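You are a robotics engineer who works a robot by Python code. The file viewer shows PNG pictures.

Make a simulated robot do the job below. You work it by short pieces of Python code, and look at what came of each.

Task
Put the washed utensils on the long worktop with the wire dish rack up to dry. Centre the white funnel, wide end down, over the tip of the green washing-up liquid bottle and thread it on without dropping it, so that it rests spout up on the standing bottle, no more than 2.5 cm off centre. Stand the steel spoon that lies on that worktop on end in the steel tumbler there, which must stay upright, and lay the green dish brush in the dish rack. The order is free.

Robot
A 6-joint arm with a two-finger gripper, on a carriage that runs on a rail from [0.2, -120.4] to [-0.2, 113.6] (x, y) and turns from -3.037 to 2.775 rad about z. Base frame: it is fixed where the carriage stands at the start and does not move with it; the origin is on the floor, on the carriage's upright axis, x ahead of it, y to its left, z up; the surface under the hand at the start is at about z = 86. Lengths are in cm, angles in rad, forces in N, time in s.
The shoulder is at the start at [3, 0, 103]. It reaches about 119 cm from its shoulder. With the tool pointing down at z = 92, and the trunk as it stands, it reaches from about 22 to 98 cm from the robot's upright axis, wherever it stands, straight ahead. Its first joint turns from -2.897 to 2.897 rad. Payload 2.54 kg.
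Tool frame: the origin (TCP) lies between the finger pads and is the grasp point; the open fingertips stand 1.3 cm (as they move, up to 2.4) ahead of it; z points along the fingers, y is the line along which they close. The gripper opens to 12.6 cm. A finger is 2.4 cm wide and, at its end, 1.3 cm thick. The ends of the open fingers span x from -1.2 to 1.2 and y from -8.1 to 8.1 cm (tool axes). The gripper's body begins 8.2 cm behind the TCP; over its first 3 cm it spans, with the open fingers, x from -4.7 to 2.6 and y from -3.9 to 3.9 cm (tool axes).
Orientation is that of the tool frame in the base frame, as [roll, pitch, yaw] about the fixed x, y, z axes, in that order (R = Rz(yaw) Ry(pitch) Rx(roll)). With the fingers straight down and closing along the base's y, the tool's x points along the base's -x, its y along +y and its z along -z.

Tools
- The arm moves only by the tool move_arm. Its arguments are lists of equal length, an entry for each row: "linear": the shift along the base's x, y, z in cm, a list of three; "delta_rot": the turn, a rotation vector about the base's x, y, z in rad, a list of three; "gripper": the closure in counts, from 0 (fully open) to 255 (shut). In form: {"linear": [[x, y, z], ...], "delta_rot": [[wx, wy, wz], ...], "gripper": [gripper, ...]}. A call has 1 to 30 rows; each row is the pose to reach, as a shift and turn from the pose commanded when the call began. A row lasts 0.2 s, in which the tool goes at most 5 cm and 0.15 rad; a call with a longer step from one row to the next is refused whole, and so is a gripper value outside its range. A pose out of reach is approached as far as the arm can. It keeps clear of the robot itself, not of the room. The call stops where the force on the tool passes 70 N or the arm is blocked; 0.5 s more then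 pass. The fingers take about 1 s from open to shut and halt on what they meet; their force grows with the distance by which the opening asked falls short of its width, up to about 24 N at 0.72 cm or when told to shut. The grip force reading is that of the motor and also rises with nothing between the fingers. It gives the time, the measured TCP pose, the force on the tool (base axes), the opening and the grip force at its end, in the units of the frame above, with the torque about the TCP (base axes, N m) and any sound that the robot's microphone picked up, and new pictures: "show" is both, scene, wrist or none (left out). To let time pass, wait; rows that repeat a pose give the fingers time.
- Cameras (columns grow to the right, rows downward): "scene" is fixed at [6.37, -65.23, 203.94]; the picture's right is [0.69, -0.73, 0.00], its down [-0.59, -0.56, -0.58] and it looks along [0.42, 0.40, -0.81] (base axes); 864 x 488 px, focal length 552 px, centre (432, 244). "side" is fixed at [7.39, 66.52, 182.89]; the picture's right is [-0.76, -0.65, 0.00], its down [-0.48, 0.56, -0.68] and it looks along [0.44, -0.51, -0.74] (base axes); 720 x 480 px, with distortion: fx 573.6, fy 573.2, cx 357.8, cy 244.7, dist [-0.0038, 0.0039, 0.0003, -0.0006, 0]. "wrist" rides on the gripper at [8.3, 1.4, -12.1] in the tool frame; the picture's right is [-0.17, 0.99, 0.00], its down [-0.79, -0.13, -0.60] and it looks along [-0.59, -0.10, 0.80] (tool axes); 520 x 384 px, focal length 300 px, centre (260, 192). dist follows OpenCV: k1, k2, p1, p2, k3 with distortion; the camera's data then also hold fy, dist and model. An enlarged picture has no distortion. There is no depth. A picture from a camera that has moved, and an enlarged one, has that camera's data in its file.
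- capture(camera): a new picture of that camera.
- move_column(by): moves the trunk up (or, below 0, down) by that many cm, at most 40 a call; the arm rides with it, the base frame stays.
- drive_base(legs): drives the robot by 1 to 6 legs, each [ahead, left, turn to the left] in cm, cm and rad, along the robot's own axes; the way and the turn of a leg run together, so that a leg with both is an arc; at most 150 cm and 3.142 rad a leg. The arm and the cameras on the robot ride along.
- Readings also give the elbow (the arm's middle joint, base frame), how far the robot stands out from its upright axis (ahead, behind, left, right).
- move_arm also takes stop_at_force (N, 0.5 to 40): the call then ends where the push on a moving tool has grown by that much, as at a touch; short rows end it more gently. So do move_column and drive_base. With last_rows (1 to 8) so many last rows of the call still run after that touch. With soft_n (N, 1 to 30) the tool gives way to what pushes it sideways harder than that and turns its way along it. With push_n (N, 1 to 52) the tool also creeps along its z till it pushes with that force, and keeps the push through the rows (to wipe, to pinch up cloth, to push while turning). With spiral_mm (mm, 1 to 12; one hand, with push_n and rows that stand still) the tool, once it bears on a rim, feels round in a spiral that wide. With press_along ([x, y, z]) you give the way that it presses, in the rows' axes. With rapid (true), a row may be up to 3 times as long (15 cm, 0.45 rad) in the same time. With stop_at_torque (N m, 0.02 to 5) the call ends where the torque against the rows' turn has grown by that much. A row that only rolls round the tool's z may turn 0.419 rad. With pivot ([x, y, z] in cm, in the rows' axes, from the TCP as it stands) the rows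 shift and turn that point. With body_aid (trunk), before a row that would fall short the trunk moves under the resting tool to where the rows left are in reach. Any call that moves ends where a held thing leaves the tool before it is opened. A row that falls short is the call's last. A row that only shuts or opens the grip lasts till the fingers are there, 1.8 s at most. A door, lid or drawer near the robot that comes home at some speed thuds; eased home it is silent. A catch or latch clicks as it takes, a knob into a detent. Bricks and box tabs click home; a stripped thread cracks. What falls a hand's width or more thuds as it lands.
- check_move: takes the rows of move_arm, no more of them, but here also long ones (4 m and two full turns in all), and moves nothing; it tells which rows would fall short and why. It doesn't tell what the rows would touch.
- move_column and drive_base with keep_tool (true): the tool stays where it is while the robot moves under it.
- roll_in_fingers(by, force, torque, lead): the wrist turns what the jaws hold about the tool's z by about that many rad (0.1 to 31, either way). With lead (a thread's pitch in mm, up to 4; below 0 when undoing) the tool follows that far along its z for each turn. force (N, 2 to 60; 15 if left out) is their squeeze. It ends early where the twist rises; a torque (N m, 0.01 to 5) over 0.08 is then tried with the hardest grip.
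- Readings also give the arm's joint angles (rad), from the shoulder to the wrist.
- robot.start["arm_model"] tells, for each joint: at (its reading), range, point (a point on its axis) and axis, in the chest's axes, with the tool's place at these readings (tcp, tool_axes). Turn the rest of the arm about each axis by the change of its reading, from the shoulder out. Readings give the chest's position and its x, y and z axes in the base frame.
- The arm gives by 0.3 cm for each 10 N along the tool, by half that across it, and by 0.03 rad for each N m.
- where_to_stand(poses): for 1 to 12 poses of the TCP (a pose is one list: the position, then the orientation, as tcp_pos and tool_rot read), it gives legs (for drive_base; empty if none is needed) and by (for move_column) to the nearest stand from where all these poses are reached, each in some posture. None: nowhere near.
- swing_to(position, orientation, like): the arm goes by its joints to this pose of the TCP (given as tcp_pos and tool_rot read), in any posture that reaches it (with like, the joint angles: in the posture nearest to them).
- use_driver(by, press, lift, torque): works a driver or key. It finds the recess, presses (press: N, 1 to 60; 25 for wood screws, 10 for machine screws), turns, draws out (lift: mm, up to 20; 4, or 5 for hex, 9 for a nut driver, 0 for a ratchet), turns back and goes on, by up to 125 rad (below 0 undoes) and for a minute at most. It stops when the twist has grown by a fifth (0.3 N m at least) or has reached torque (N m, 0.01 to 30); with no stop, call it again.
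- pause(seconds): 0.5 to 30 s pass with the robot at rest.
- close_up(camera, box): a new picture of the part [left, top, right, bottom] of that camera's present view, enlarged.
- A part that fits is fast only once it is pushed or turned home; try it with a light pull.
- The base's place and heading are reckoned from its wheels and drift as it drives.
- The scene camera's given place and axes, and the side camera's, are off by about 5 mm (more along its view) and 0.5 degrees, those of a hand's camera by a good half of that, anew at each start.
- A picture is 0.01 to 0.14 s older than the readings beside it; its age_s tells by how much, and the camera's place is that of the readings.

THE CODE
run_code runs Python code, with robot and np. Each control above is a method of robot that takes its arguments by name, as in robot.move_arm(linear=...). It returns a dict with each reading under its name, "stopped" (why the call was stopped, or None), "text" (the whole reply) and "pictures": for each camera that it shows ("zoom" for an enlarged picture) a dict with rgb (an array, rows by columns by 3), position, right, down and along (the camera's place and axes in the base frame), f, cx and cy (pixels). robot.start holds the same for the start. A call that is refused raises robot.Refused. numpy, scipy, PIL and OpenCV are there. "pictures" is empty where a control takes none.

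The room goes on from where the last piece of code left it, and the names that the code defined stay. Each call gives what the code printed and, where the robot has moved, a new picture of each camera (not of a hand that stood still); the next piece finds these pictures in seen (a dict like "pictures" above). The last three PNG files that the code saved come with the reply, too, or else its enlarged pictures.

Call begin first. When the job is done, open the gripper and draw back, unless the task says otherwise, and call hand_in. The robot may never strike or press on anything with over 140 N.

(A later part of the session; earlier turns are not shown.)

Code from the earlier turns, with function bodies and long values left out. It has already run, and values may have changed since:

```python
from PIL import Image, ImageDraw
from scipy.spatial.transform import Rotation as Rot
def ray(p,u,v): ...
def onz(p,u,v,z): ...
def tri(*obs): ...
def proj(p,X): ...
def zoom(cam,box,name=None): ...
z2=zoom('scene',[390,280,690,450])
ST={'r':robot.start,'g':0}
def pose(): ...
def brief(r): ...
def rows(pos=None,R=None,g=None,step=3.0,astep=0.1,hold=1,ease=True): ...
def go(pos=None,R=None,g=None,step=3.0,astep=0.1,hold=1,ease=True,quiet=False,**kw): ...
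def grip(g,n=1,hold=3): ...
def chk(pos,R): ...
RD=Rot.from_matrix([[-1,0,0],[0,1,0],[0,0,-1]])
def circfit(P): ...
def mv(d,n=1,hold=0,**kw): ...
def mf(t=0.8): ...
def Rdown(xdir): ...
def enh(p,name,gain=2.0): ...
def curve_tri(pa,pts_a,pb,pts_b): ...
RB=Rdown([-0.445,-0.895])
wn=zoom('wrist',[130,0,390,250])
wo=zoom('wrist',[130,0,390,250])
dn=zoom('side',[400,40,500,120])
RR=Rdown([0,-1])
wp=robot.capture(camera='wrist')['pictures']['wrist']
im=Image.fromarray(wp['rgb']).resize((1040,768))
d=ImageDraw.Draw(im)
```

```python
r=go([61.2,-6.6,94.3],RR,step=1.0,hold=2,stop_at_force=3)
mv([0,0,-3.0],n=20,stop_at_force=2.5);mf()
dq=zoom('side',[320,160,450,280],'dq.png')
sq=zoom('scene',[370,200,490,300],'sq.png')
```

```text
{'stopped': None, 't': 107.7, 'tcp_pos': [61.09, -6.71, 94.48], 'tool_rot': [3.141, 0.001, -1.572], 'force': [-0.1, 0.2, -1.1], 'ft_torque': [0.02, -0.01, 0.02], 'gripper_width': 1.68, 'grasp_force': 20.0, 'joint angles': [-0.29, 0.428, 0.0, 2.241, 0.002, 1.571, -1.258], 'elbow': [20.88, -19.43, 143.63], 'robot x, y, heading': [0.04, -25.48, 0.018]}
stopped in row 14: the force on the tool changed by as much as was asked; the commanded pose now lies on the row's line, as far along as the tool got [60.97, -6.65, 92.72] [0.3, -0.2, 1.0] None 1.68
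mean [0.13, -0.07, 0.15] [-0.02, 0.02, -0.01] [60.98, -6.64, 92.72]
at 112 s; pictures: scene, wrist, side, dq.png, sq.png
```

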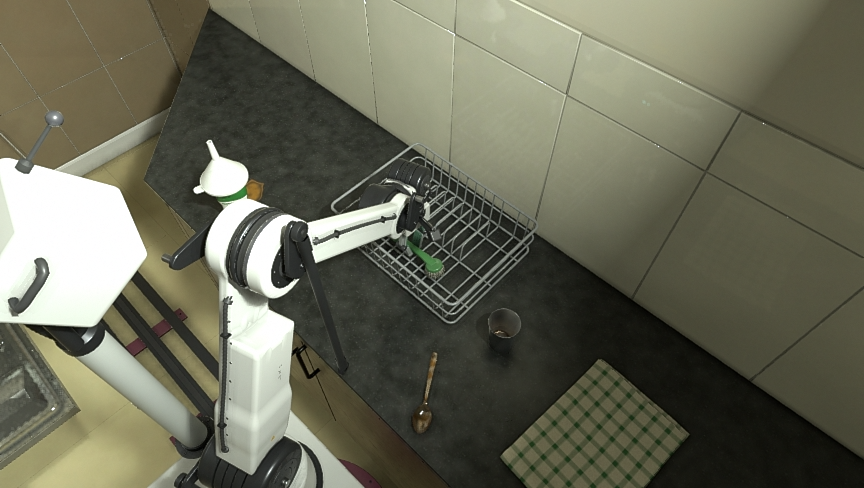

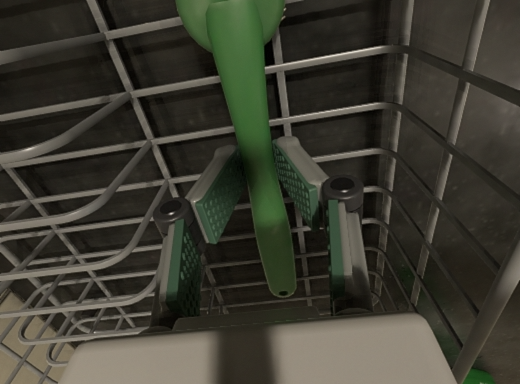

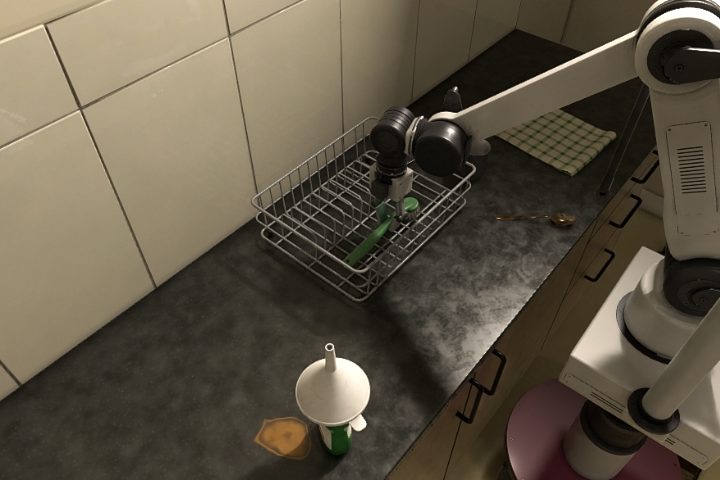

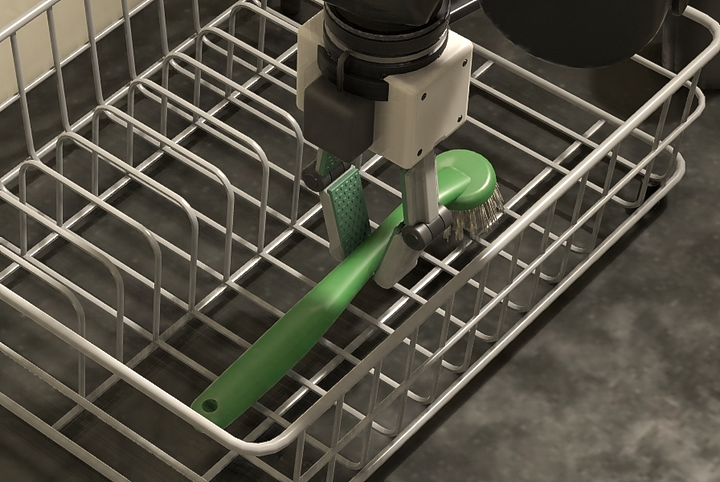

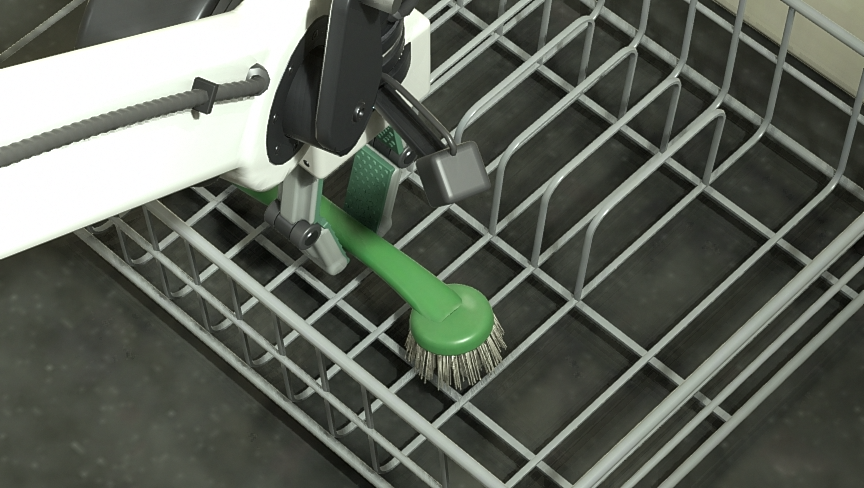

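```python
r=grip(205,n=6,hold=2)
r=grip(175,n=3,hold=3)
p=pose()[0]
r=go([p[0],p[1],99],RR,step=1.5,hold=0,stop_at_force=4)
r=go([p[0],p[1],112],RR,step=3,hold=3)
dq=zoom('side',[300,160,450,290],'dq.png')
sq=zoom('scene',[350,190,500,310],'sq.png')
```

```text
{'stopped': None, 't': 113.8, 'tcp_pos': [60.98, -6.64, 92.72], 'tool_rot': [3.141, 0.001, -1.572], 'force': [0.1, -0.1, 0.2], 'ft_torque': [0.01, 0.03, 0.01], 'gripper_width': 2.34, 'grasp_force': 0.1, 'joint angles': [-0.291, 0.452, 0.0, 2.279, 0.002, 1.571, -1.257], 'elbow': [21.95, -19.27, 143.25], 'robot x, y, heading': [0.04, -25.48, 0.018]}
{'stopped': None, 't': 115.4, 'tcp_pos': [60.98, -6.64, 92.72], 'tool_rot': [3.141, 0.001, -1.572], 'force': [-0.7, 0.1, 0.3], 'ft_torque': [0.0, -0.02, 0.01], 'gripper_width': 3.8, 'grasp_force': 0.0, 'joint angles': [-0.291, 0.452, 0.0, 2.281, 0.002, 1.571, -1.257], 'elbow': [21.95, -19.27, 143.25], 'robot x, y, heading': [0.04, -25.48, 0.018]}
{'stopped': None, 't': 118.5, 'tcp_pos': [60.99, -6.72, 99.05], 'tool_rot': [-3.141, 0.001, -1.572], 'force': [0.6, 0.0, 0.4], 'ft_torque': [-0.02, -0.01, 0.03], 'gripper_width': 3.8, 'grasp_force': 0.0, 'joint angles': [-0.29, 0.368, 0.0, 2.138, 0.002, 1.571, -1.258], 'elbow': [18.55, -20.4, 144.56], 'robot x, y, heading': [0.04, -25.48, 0.018]}
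{'stopped': None, 't': 120.5, 'tcp_pos': [61.11, -6.47, 111.88], 'tool_rot': [3.141, 0.001, -1.572], 'force': [0.5, 0.4, -0.3], 'ft_torque': [-0.01, 0.02, 0.02], 'gripper_width': 3.8, 'grasp_force': 0.2, 'joint angles': [-0.291, 0.25, 0.0, 1.836, 0.002, 1.571, -1.257], 'elbow': [13.37, -21.93, 146.32], 'robot x, y, heading': [0.04, -25.48, 0.018]}
at 121 s; pictures: scene, wrist, side, dq.png, sq.png
```

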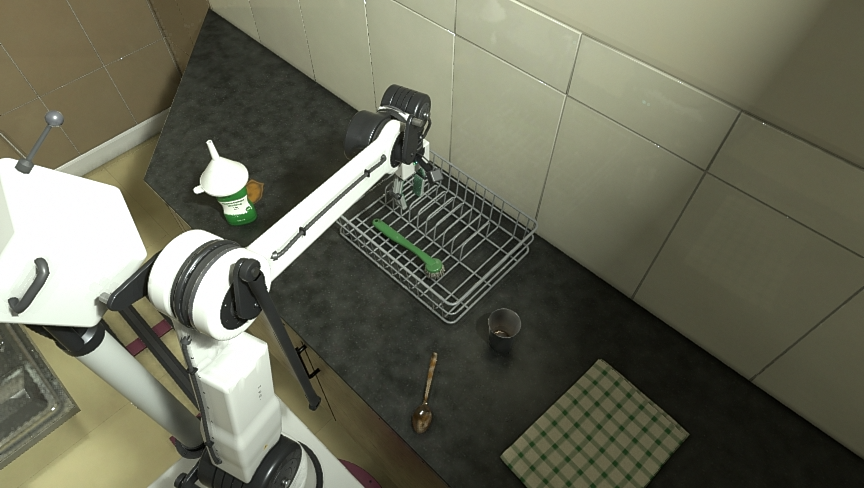

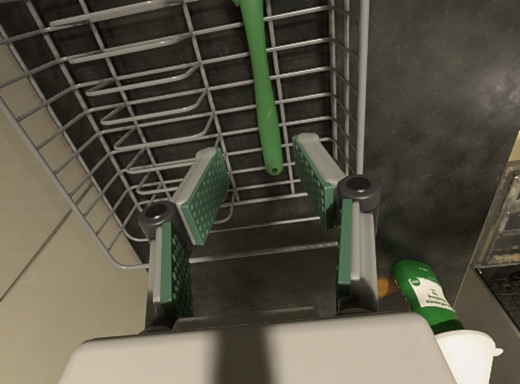

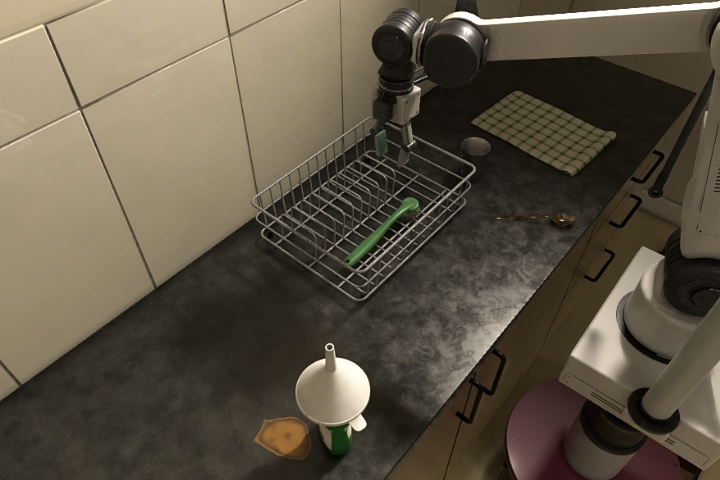

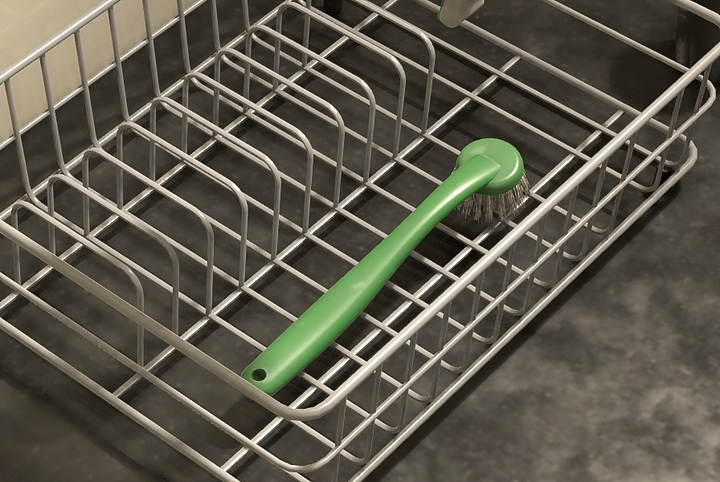

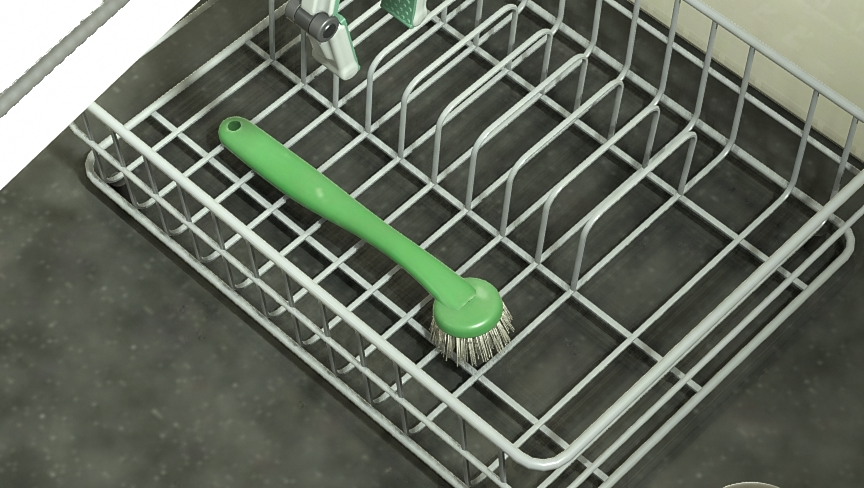

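```python
r=go([54,-36,112],RD,step=3.5,astep=0.13,hold=3,g=100)
wt=robot.capture(camera='wrist')['pictures']['wrist']
u,v=proj(wt,[58.4,-37.4,93]);print(u,v)
wt=zoom('wrist',[u-70,v-55,u+70,v+55]);enh(wt,'wt.png',1.7)
RS=Rdown([-0.83,-0.558])
r=go([37,-34,104],RS,step=3,hold=3)
ws=zoom('wrist',[110,0,400,220]);enh(ws,'ws.png',1.6)
ws0=robot.capture(camera='wrist')['pictures']['wrist']
u,v=proj(ws0,[58.4,-37.4,93]);print(u,v)
dt=zoom('side',[440,120,600,245]);enh(dt,'dt.png',1.7)
```

```text
{'stopped': None, 't': 125.0, 'tcp_pos': [53.88, -36.06, 111.82], 'tool_rot': [3.139, -0.004, -3.141], 'force': [-0.6, -0.4, 0.7], 'ft_torque': [-0.02, 0.0, 0.0], 'gripper_width': 7.47, 'grasp_force': 0.0, 'joint angles': [0.23, 0.056, 0.0, 1.869, 0.003, 1.576, -0.211], 'elbow': [5.43, -25.94, 147.67], 'robot x, y, heading': [0.04, -25.48, 0.018]}
252.9313977103141 121.15330252355184
{'stopped': None, 't': 127.7, 'tcp_pos': [37.06, -34.02, 104.27], 'tool_rot': [3.139, 0.002, -2.551], 'force': [-0.4, -0.3, 0.3], 'ft_torque': [-0.04, 0.02, 0.01], 'gripper_width': 7.47, 'grasp_force': 0.0, 'joint angles': [0.274, -0.269, 0.0, 2.03, 0.002, 1.569, -0.843], 'elbow': [-8.08, -22.4, 146.27], 'robot x, y, heading': [0.04, -25.48, 0.018]}
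157.16076582241476 254.51666952169094
at 128 s; pictures: scene, wrist, side, wt.png, ws.png, dt.png
```

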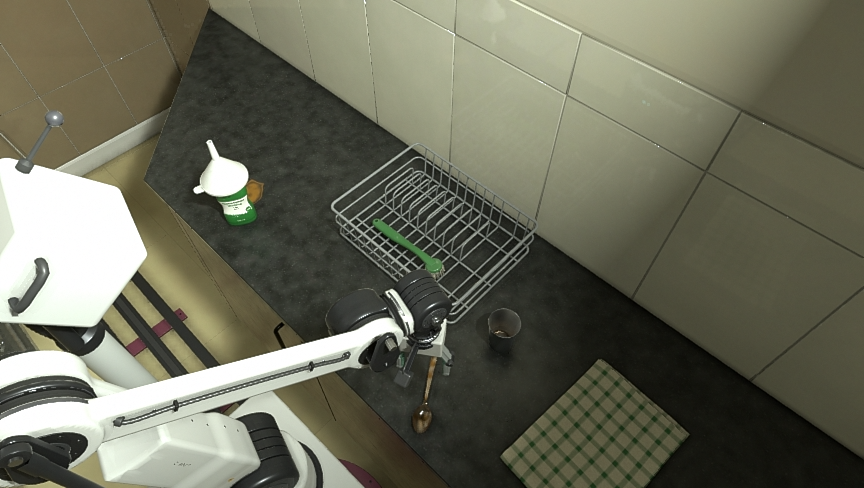

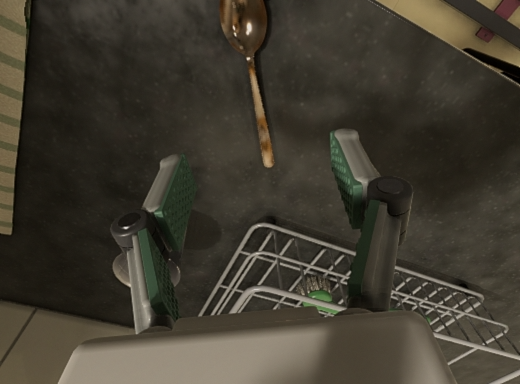

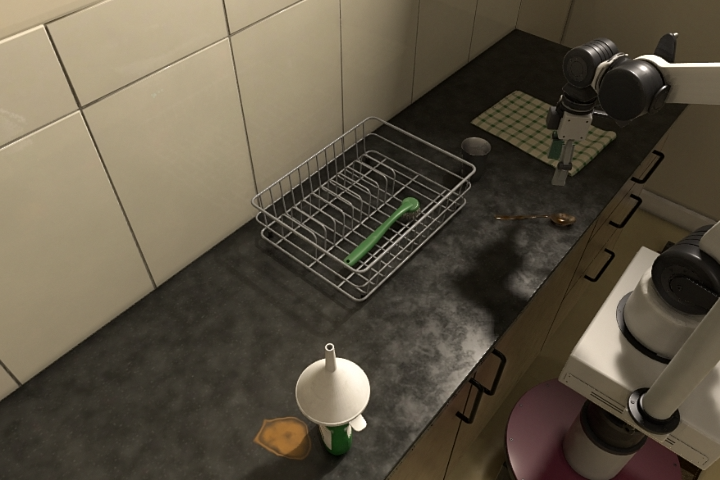

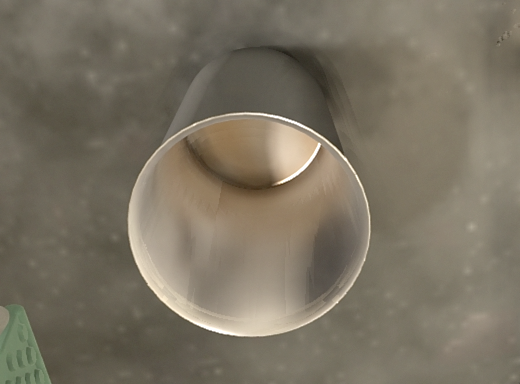

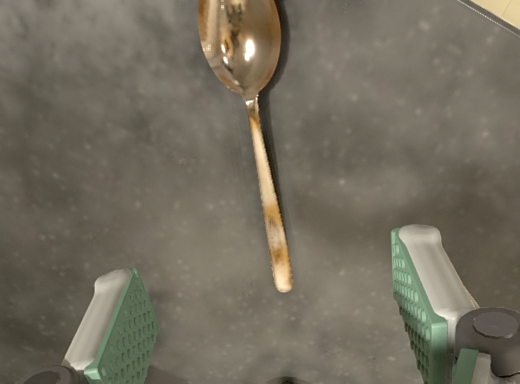

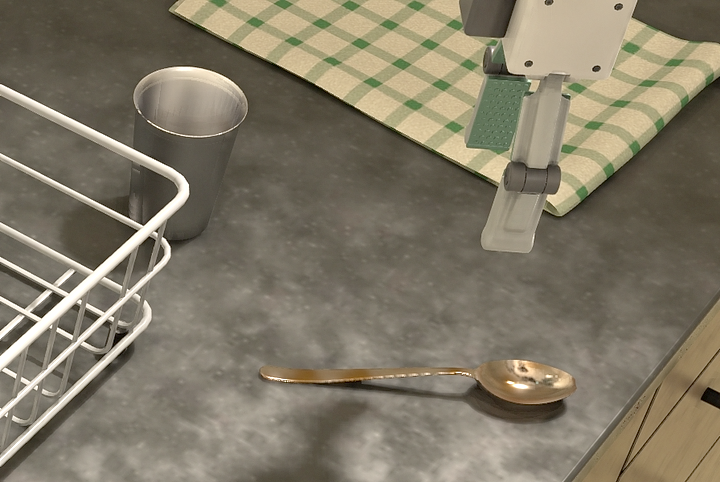

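```python
RS2=Rdown([0.3,-0.95])
r=go([39,-39,99],RS2,step=3,astep=0.14,hold=3,g=60)
w2=robot.capture(camera='wrist')['pictures']['wrist']
print([np.round(proj(w2,X)) for X in [[45.7,-28.3,86.1],[35.2,-35.2,87.8],[30,-38.8,87.4]]])
w2=zoom('wrist',[130,40,420,254]);enh(w2,'w2.png',1.6)
```

```text
{'stopped': None, 't': 131.2, 'tcp_pos': [38.72, -38.99, 99.12], 'tool_rot': [-3.136, -0.002, -1.261], 'force': [0.2, -0.1, 0.1], 'ft_torque': [-0.01, -0.03, -0.01], 'gripper_width': 9.46, 'grasp_force': 0.0, 'joint angles': [0.387, -0.106, 0.0, 2.215, 0.002, 1.567, -2.251], 'elbow': [-1.39, -23.5, 147.39], 'robot x, y, heading': [0.04, -25.48, 0.018]}
[array([180., 187.]), array([296., 150.]), array([366., 118.])]
at 131 s; pictures: scene, wrist, side, w2.png
```

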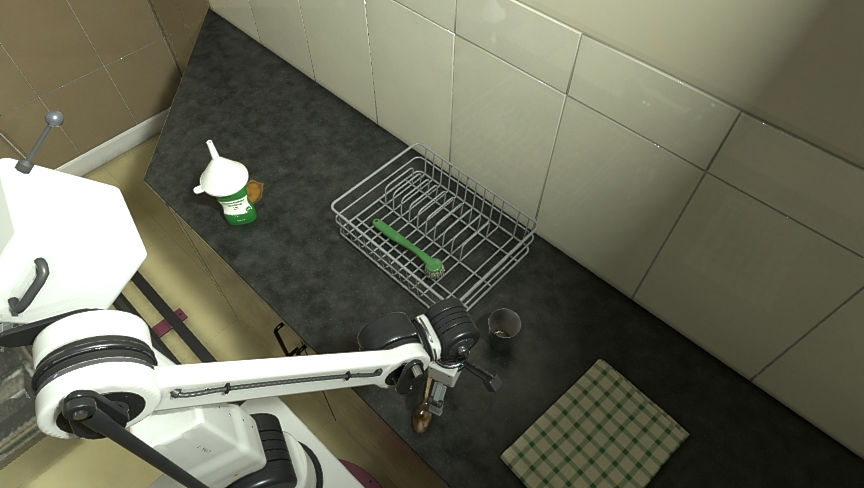

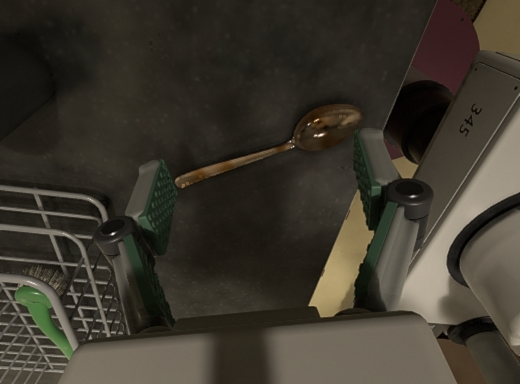

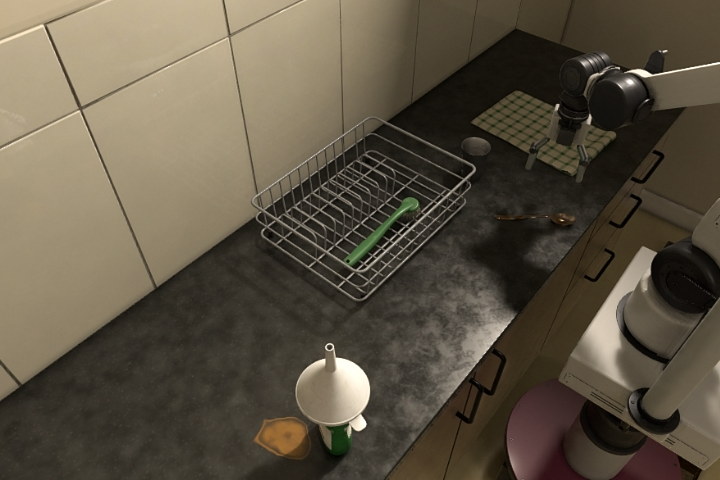

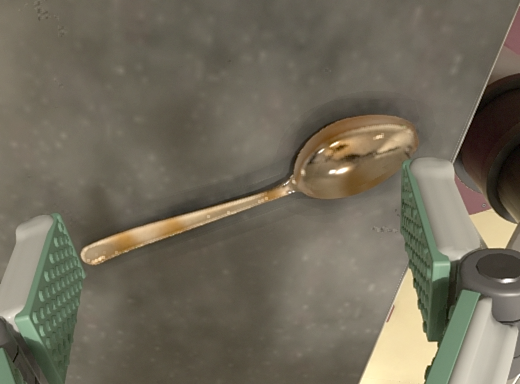

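```python
H=curve_tri(ws,[(250,92),(256,135),(267,195),(277,245),(285,293)],w2,[(288,188),(255,200),(220,211),(185,223),(150,234),(120,244),(90,255)])
print('end',tri((ws,285,293),(w2,81,257)),'neck',tri((ws,251,97),(w2,292,186)))
print('tip',onz(w2,419,133,87.6))
for (a,b,z) in [((247,120),(260,118),87.8),((256,170),(270,168),87.5),((263,215),(280,213),87),((270,260),(290,257),86.5)]:
    print('w',np.round(onz(ws,*a,z),2),np.linalg.norm(onz(ws,*a,z)-onz(ws,*b,z)))
print('bowl w',np.linalg.norm(onz(ws,198,25,87.6)-onz(ws,281,25,87.6)))
rim=[(128,222),(370,228),(252,113),(250,336),(163,144),(338,148),(163,303),(335,304)]
for z in (95,95.5,96,96.5): print(z,circfit([onz(wt,u,v,z) for u,v in rim]))
print('tumbler tri',tri((wt,249.5,225),(dt,190.5,101)),tri((wt,249.5,225),(z2,330.5,124)))
for z in (95,95.5,96): print(z,circfit([onz(dt,u,v,z) for u,v in [(134,97),(247,107),(190,67),(190,136),(150,75),(232,128)]]))
print('bottom',circfit([onz(wt,u,v,86.2) for u,v in [(185,140),(205,170),(255,188),(300,173),(321,146)]]))
```

```text
(array([ 35.73, -35.59,  87.76]), [0.0, 0.0])
(array([ 37.19, -34.68,  87.72]), [0.0, 0.0])
(array([ 38.8 , -33.62,  87.38]), [0.0, 0.0])
(array([ 40.49, -32.48,  87.11]), [0.0, 0.0])
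(array([ 42.3 , -31.25,  86.69]), [0.0, 0.0])
(array([ 43.93, -30.16,  86.41]), [0.0, 0.0])
(array([ 45.6 , -29.07,  86.27]), [0.01, 0.01])
end (array([ 46.21, -28.68,  86.13]), [0.08, 0.08]) neck (array([ 35.51, -35.71,  87.65]), [0.04, 0.04])
tip [ 30.36599842 -39.14685503  87.6       ]
w [ 36.56 -35.49  87.8 ] 0.6865651734676833
w [ 38.88 -33.98  87.5 ] 0.788754500525669
w [ 41.37 -32.45  87.  ] 1.023871326762655
w [ 44.21 -30.7   86.5 ] 1.3011213253230973
bowl w 3.951005397498009
95 (array([ 58.76, -37.77]), np.float64(3.63), array([-0.01, -0.  , -0.02, -0.01, -0.01,  0.04,  0.03, -0.01]))
95.5 (array([ 58.53, -37.71]), np.float64(3.57), array([-0.01, -0.  , -0.02, -0.01, -0.01,  0.03,  0.03, -0.01]))
96 (array([ 58.3 , -37.66]), np.float64(3.5), array([-0.01, -0.  , -0.02, -0.01, -0.01,  0.03,  0.03, -0.01]))
96.5 (array([ 58.07, -37.6 ]), np.float64(3.44), array([-0.01, -0.  , -0.02, -0.01, -0.01,  0.03,  0.03, -0.01]))
tumbler tri (array([ 58.54, -37.6 ,  95.87]), [0.36, 0.36]) (array([ 59.05, -37.85,  93.75]), [0.05, 0.05])
95 (array([ 59.47, -38.76]), np.float64(3.58), array([ 0.02,  0.  ,  0.03,  0.02, -0.04, -0.03]))
95.5 (array([ 59.18, -38.16]), np.float64(3.56), array([ 0.02,  0.  ,  0.03,  0.02, -0.04, -0.03]))
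96 (array([ 58.88, -37.56]), np.float64(3.54), array([ 0.02,  0.  ,  0.03,  0.02, -0.04, -0.03]))
bottom (array([ 58.41, -37.74]), np.float64(2.69), array([-0.01,  0.02, -0.01,  0.  ,  0.  ]))
at 131 s; pictures: none, as the robot has not moved
```

```python
s=np.array([-0.832,-0.554,0]);s/=np.linalg.norm(s);Z=np.array([0,0,1.0])
th=np.radians(9)
xg=s*np.cos(th)+Z*np.sin(th);zg=-Z*np.cos(th)+s*np.sin(th)
RG=Rot.from_matrix(np.c_[xg,np.cross(zg,xg),zg])
def Rpitch(az,alpha):
    h=np.array([np.cos(az),np.sin(az),0]);z=h*np.cos(alpha)-Z*np.sin(alpha);x=-Z*np.cos(alpha)-h*np.sin(alpha)
    return Rot.from_matrix(np.c_[x,np.cross(z,x),z])
az=np.arctan2(-37.7+25.48,58.4-3);print(az)
for al in (10,25,35):
    for zz in (99,113):
        print(al,zz,end=' ');chk([54.5,-37,zz],Rpitch(az,np.radians(al)))
r=go([43,-36.5,93],RG,step=2.5,astep=0.13,hold=2,g=230)
r=go([43,-36.5,89.2],RG,step=1,hold=2,stop_at_force=3)
mv([0,0,-1.6],n=16,stop_at_force=2.5);mf()
print(ST['r']['tool_rot'],RG.as_euler('xyz'))
dt=zoom('side',[490,160,590,240]);enh(dt,'dt.png',1.7)
```

```text
-0.2171011894343107
10 99 would fall short: row 1 (row 1: joint 3 at its end (1 is at the shoulder); short by 2.3 cm and 0.349 rad; the last pose is in reach with the trunk moved by -5.0 cm; with body_aid the robot looks for a place from which the rows are in reach)
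10 113 would fall short: row 1 (row 1: the arm would meet the robot's body; short by 12.2 cm and 1.344 rad; another posture of the arm reaches the last pose; with body_aid the robot looks for a place from which the rows are in reach)
25 99 every row is in reach
25 113 every row is in reach
35 99 every row is in reach
35 113 every row is in reach
{'stopped': None, 't': 134.9, 'tcp_pos': [43.17, -36.49, 92.83], 'tool_rot': [3.134, -0.155, -2.554], 'force': [-0.4, -0.6, -0.2], 'ft_torque': [0.0, 0.04, -0.01], 'gripper_width': 1.1, 'grasp_force': 0.1, 'joint angles': [0.232, 0.157, 0.0, 2.421, -0.108, 1.684, -0.806], 'elbow': [9.97, -27.01, 147.04], 'robot x, y, heading': [0.05, -25.48, 0.018]}
{'stopped': None, 't': 137.2, 'tcp_pos': [43.09, -36.48, 89.13], 'tool_rot': [-3.14, -0.153, -2.553], 'force': [-0.1, 0.0, -0.2], 'ft_torque': [0.02, 0.0, 0.0], 'gripper_width': 1.1, 'grasp_force': 0.0, 'joint angles': [0.23, 0.237, 0.0, 2.539, -0.112, 1.677, -0.806], 'elbow': [13.45, -27.41, 146.52], 'robot x, y, heading': [0.04, -25.48, 0.018]}
stopped in row 10: the force on the tool changed by as much as was asked; the commanded pose now lies on the row's line, as far along as the tool got [43.06, -36.5, 88.37] [-0.9, 0.0, 0.2] None 1.1
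mean [0.21, 0.11, 0.22] [-0.01, 0.0, 0.03] [43.06, -36.5, 88.37]
[-3.14, -0.153, -2.553] [-3.14159265 -0.15707963 -2.55414499]
at 140 s; pictures: scene, wrist, side, dt.png
```

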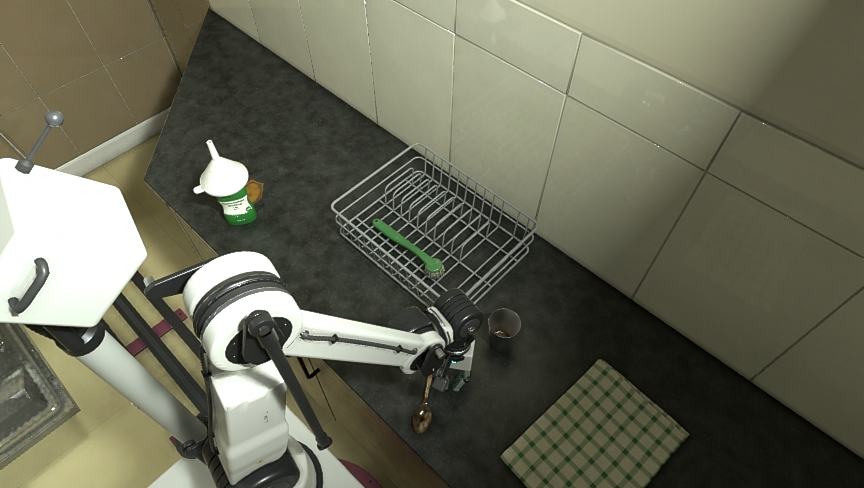

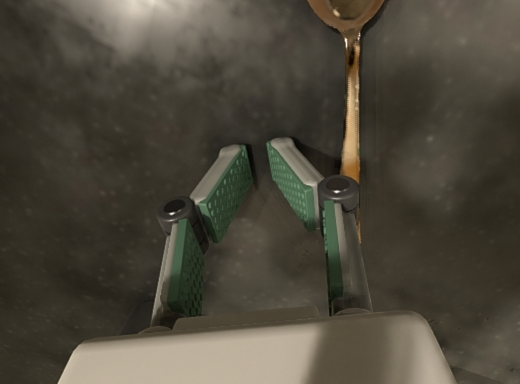

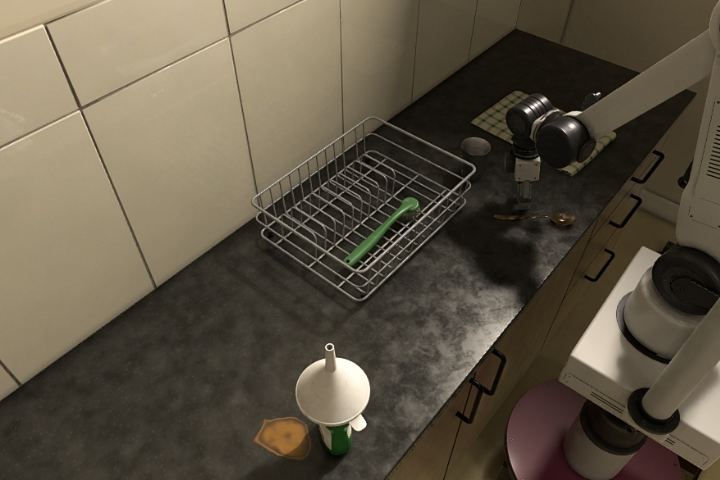

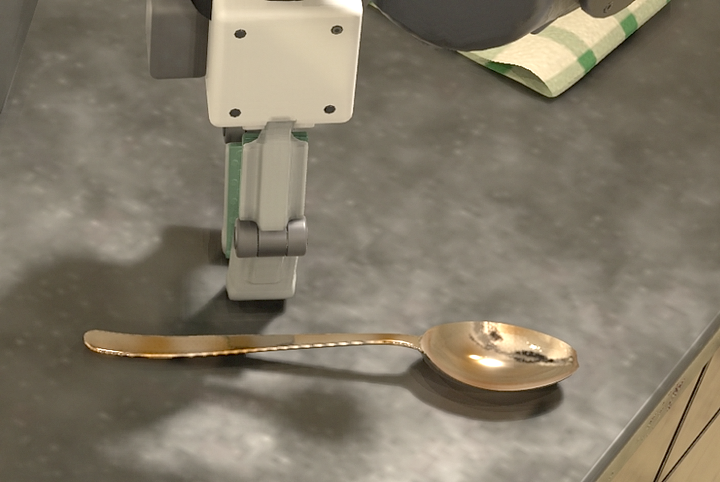

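```python
r=go([43,-36.5,92.5],RG,step=2,hold=0)
r=go([41.25,-31.97,92],RG,step=2,hold=3,g=205)
wu=zoom('wrist',[170,40,350,240]);enh(wu,'wu.png',1.5)
print([np.round(proj(wu,c)) for c in H])
r=go([41.25,-31.97,88.65],RG,step=0.6,hold=2,stop_at_force=3)
wv=zoom('wrist',[170,40,350,240]);enh(wv,'wv.png',1.5)
print([np.round(proj(wv,c)) for c in H])
dt=zoom('side',[490,160,590,240]);enh(dt,'dt.png',1.7)
```

```text
{'stopped': None, 't': 141.5, 'tcp_pos': [42.97, -36.41, 92.72], 'tool_rot': [-3.139, -0.162, -2.554], 'force': [-0.5, 0.3, -0.1], 'ft_torque': [-0.02, -0.02, -0.03], 'gripper_width': 1.1, 'grasp_force': 0.0, 'joint angles': [0.227, 0.155, 0.0, 2.428, -0.119, 1.682, -0.803], 'elbow': [9.79, -26.57, 147.12], 'robot x, y, heading': [0.04, -25.48, 0.018]}
{'stopped': None, 't': 143.0, 'tcp_pos': [41.21, -32.07, 92.01], 'tool_rot': [3.139, -0.155, -2.553], 'force': [0.0, 0.4, -0.5], 'ft_torque': [0.02, -0.03, 0.01], 'gripper_width': 2.3, 'grasp_force': 0.0, 'joint angles': [0.138, 0.126, 0.0, 2.463, -0.099, 1.691, -0.712], 'elbow': [8.69, -25.72, 147.4], 'robot x, y, heading': [0.04, -25.48, 0.018]}
[array([230., -12.]), array([240.,  56.]), array([251., 123.]), array([263., 184.]), array([274., 241.]), array([282., 287.]), array([290., 331.])]
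{'stopped': None, 't': 145.4, 'tcp_pos': [41.33, -32.1, 88.52], 'tool_rot': [3.139, -0.155, -2.553], 'force': [1.1, -0.5, 0.7], 'ft_torque': [-0.01, -0.01, 0.0], 'gripper_width': 2.3, 'grasp_force': 0.1, 'joint angles': [0.136, 0.213, 0.0, 2.573, -0.099, 1.693, -0.71], 'elbow': [12.29, -26.21, 146.9], 'robot x, y, heading': [0.04, -25.48, 0.018]}
[array([218., -21.]), array([231.,  63.]), array([246., 143.]), array([260., 215.]), array([273., 280.]), array([282., 331.]), array([290., 379.])]
at 145 s; pictures: scene, wrist, side, wu.png, wv.png, dt.png
```

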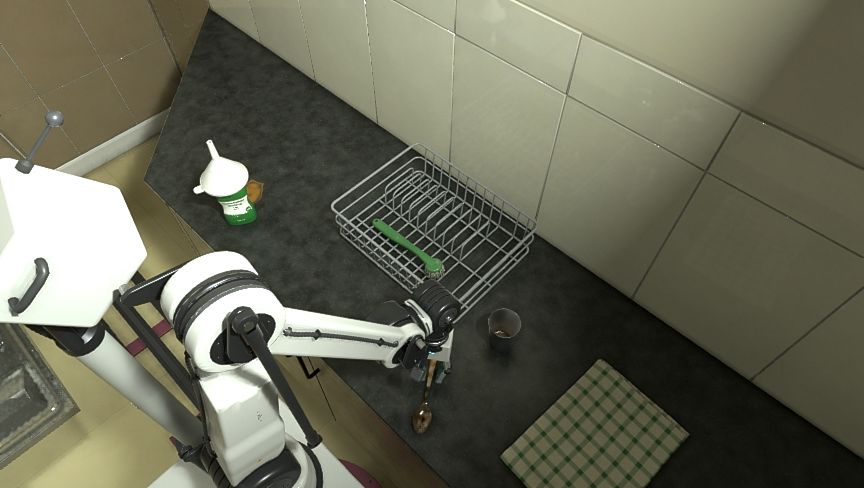

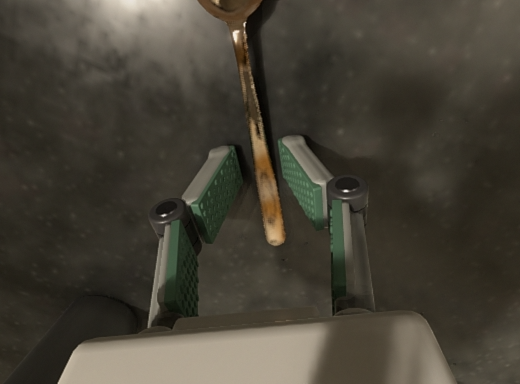

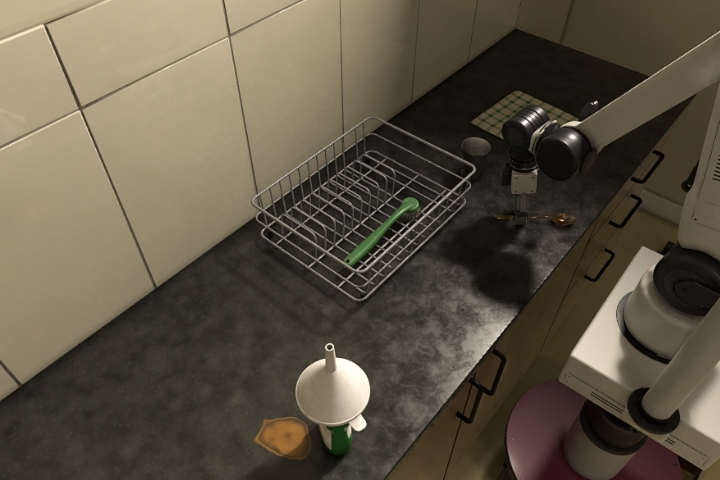

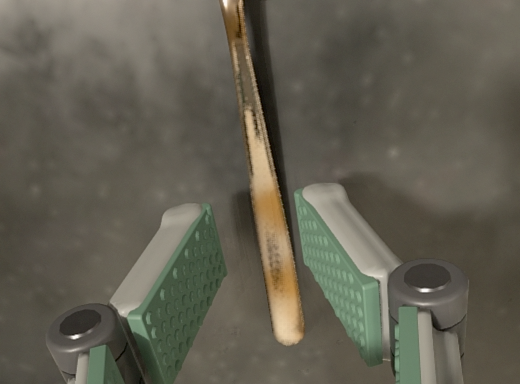

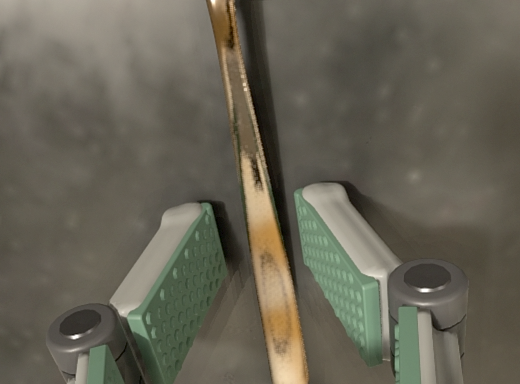

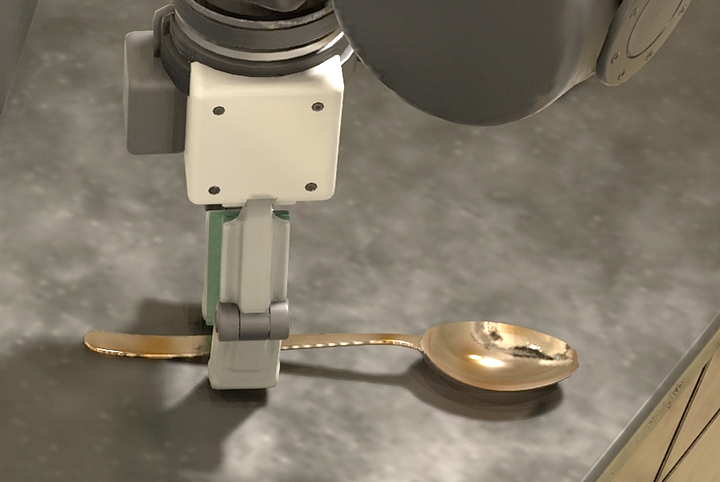

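```python
r=grip(228,n=3,hold=1)
r=grip(255,n=6,hold=3)
wv=zoom('wrist',[170,40,350,240]);enh(wv,'wv.png',1.5)
dt=zoom('side',[490,160,590,240]);enh(dt,'dt.png',1.7)
```

```text
{'stopped': None, 't': 146.4, 'tcp_pos': [41.3, -32.08, 88.53], 'tool_rot': [-3.138, -0.156, -2.553], 'force': [0.1, 0.2, -0.4], 'ft_torque': [0.05, 0.02, -0.01], 'gripper_width': 1.17, 'grasp_force': 0.0, 'joint angles': [0.133, 0.209, 0.0, 2.574, -0.103, 1.688, -0.707], 'elbow': [12.43, -26.4, 146.64], 'robot x, y, heading': [0.04, -25.48, 0.018]}
{'stopped': None, 't': 148.7, 'tcp_pos': [41.3, -32.08, 88.52], 'tool_rot': [-3.138, -0.156, -2.553], 'force': [1.1, -0.1, -0.5], 'ft_torque': [-0.01, 0.02, 0.0], 'gripper_width': 0.99, 'grasp_force': 24.1, 'joint angles': [0.133, 0.209, 0.0, 2.574, -0.103, 1.688, -0.709], 'elbow': [12.43, -26.4, 146.64], 'robot x, y, heading': [0.04, -25.48, 0.018]}
at 149 s; pictures: scene, wrist, side, wv.png, dt.png
```

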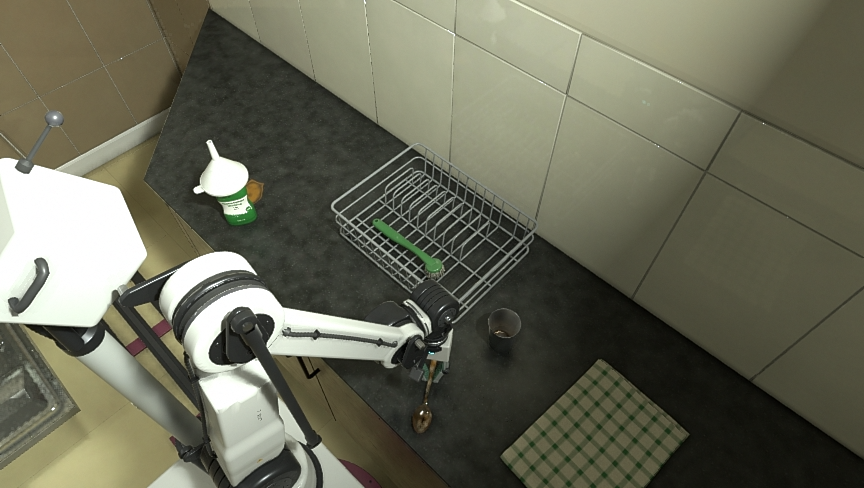

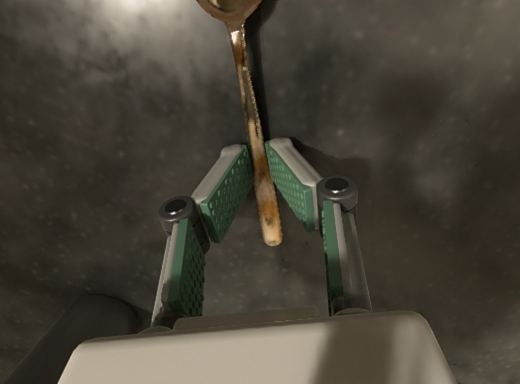

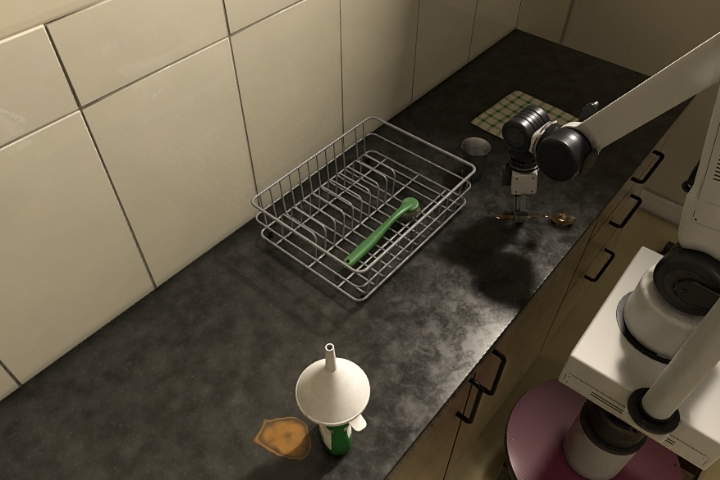

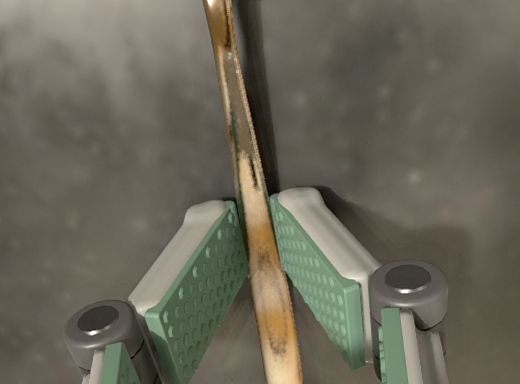

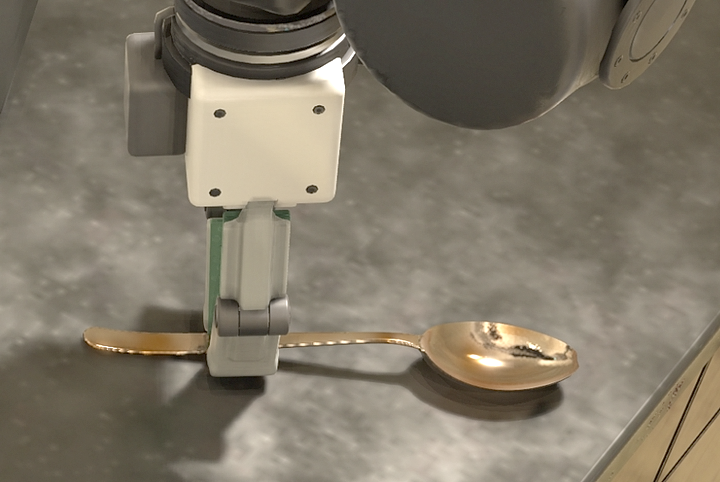

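```python
pg,Rg=pose()
SP={'tip':[30.35,-39.2,87.6],'neck':[35.5,-35.7,87.7],'end':[46.2,-28.7,86.15],'grip':[41.0,-32.15,86.9],'belly':[33.0,-37.4,86.1]}
SPt={k:Rg.inv().apply(np.array(v)-pg) for k,v in SP.items()};print(SPt)
mv([0.8,0,3],n=8,hold=3);mf()
wv=zoom('wrist',[170,0,350,260]);enh(wv,'wv.png',1.5)
dt=zoom('side',[490,160,590,240]);enh(dt,'dt.png',1.7)
p,R=pose();print({k:np.round(proj(dt,p+R.apply(v))) for k,v in SPt.items()})
print({k:np.round(proj(dt,v)) for k,v in SP.items()})
```

```text
{'tip': array([12.75879087,  0.16802945,  2.9374005 ]), 'neck': array([6.62339735, 0.21599473, 1.87103014]), 'end': array([-6.24793292,  0.09587537,  1.41613634]), 'grip': array([0.03318211, 0.1142464 , 1.64473302]), 'belly': array([9.36122948, 0.19740957, 3.92137885])}
None [42.13, -32.03, 91.49] [0.2, 0.1, 0.1] [-0.34, 0.1, -0.15] 0.99
mean [0.19, -0.2, -0.36] [0.02, -0.02, 0.0] [42.14, -32.04, 91.49]
{'tip': array([587., 303.]), 'neck': array([423., 288.]), 'end': array([ 81., 286.]), 'grip': array([246., 286.]), 'belly': array([492., 324.])}
{'tip': array([586., 366.]), 'neck': array([424., 352.]), 'end': array([ 86., 349.]), 'grip': array([250., 350.]), 'belly': array([492., 387.])}
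at 152 s; pictures: scene, wrist, side, wv.png, dt.png
```

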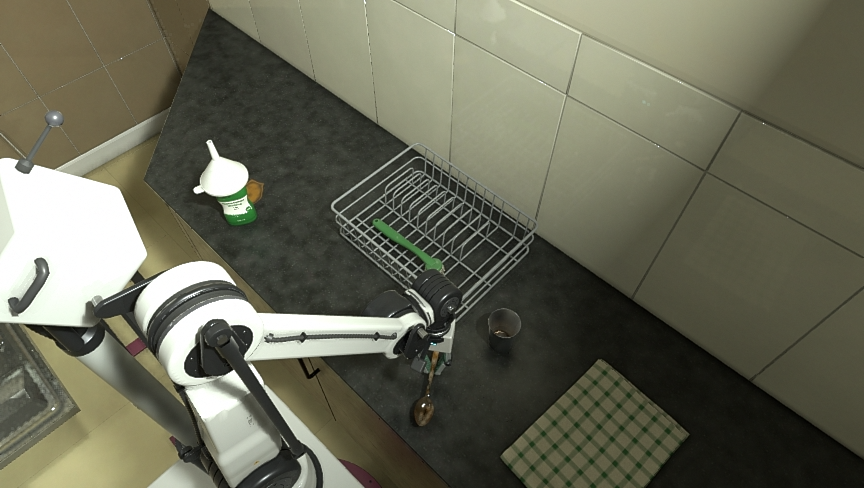

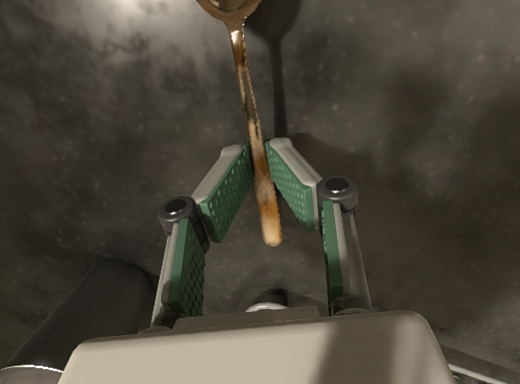

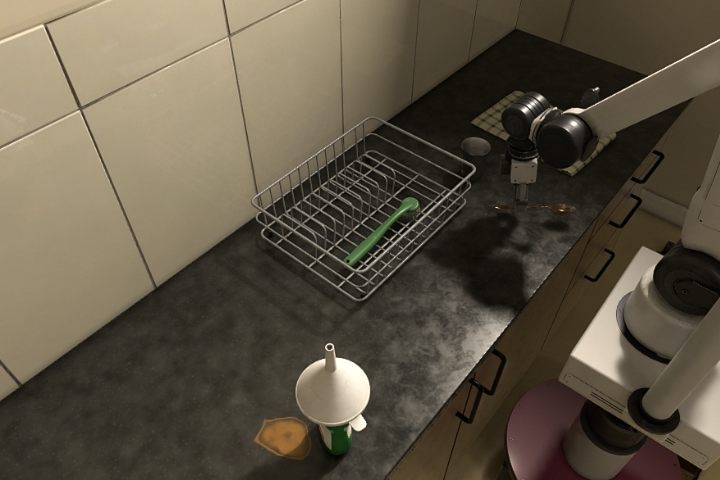

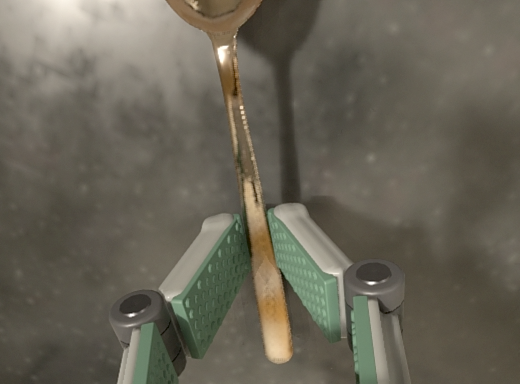

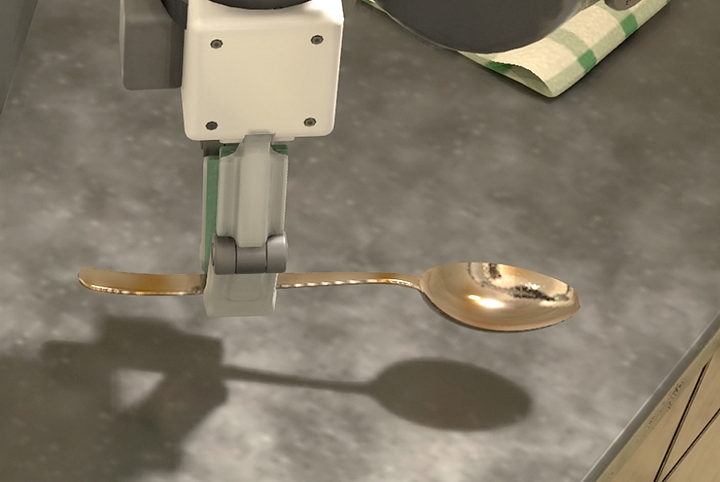

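```python
R90=Rpitch(az,np.radians(88));R25=Rpitch(az,np.radians(25));R55=Rpitch(az,np.radians(55))
r=go([44,-34,103],RG,step=2.5,hold=0)
r=go([48,-35.5,108],R90,step=2.5,astep=0.1,hold=0)
chk([55,-37,113],R55)
r=go([55,-37,113],R55,step=2.5,astep=0.08,hold=0)
chk([60.5,-38.2,113],R25)
r=go([60.5,-38.2,113],R25,step=2.5,astep=0.08,hold=4)
p,R=pose()
K={k:p+R.apply(v) for k,v in SPt.items()};print(K)
wv=zoom('wrist',[170,0,350,260]);enh(wv,'wv.png',1.5)
dt=zoom('side',[430,50,560,190]);enh(dt,'dt.png',1.7)
st=zoom('scene',[450,240,570,360]);enh(st,'st.png',1.7)
print({k:np.round(proj(dt,v)) for k,v in K.items()});print({k:np.round(proj(st,v)) for k,v in K.items()})
```

```text
{'stopped': None, 't': 153.7, 'tcp_pos': [43.9, -33.93, 103.22], 'tool_rot': [-3.138, -0.163, -2.553], 'force': [-0.3, -0.8, -1.2], 'ft_torque': [0.0, -0.02, -0.02], 'gripper_width': 0.99, 'grasp_force': 23.5, 'joint angles': [0.168, -0.021, 0.0, 2.112, -0.112, 1.688, -0.742], 'elbow': [2.18, -25.02, 147.62], 'robot x, y, heading': [0.04, -25.48, 0.018]}
{'stopped': None, 't': 156.7, 'tcp_pos': [48.08, -35.59, 107.83], 'tool_rot': [3.137, 0.038, 2.919], 'force': [-0.4, 0.0, -0.5], 'ft_torque': [-0.01, -0.03, -0.02], 'gripper_width': 0.99, 'grasp_force': 23.4, 'joint angles': [0.246, -0.061, 0.0, 1.974, 0.005, 1.532, -0.005], 'elbow': [0.44, -24.77, 147.69], 'robot x, y, heading': [0.05, -25.48, 0.018]}
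every row is in reach
{'stopped': None, 't': 159.3, 'tcp_pos': [55.03, -36.95, 112.99], 'tool_rot': [3.141, 0.609, 2.929], 'force': [-0.6, 0.8, -0.4], 'ft_torque': [-0.01, 0.01, 0.04], 'gripper_width': 0.99, 'grasp_force': 23.6, 'joint angles': [0.244, -0.202, 0.0, 1.929, 0.009, 0.962, -0.014], 'elbow': [-5.5, -23.39, 146.82], 'robot x, y, heading': [0.04, -25.48, 0.018]}
every row is in reach
{'stopped': None, 't': 162.2, 'tcp_pos': [60.38, -38.14, 113.14], 'tool_rot': [3.133, 1.134, 2.914], 'force': [0.6, -0.3, -0.4], 'ft_torque': [0.0, -0.01, -0.02], 'gripper_width': 0.99, 'grasp_force': 23.6, 'joint angles': [0.243, -0.134, 0.0, 2.196, 0.012, 0.436, -0.009], 'elbow': [-2.79, -23.89, 147.32], 'robot x, y, heading': [0.04, -25.48, 0.018]}
{'tip': array([ 57.75693691, -37.33410555, 100.33713414]), 'neck': array([ 59.35260657, -37.66384363, 106.347759  ]), 'end': array([ 64.22864959, -38.92046837, 118.20261449]), 'grip': array([ 61.84625013, -38.34781881, 112.41458846]), 'belly': array([ 60.0340563 , -37.82266345, 102.99956507])}
{'tip': array([316., 289.]), 'neck': array([313., 204.]), 'end': array([288.,  10.]), 'grip': array([301., 107.]), 'belly': array([298., 241.])}
{'tip': array([401., 289.]), 'neck': array([438., 215.]), 'end': array([555.,  36.]), 'grip': array([496., 127.]), 'belly': array([441., 242.])}
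at 162 s; pictures: scene, wrist, side, wv.png, dt.png, st.png
```

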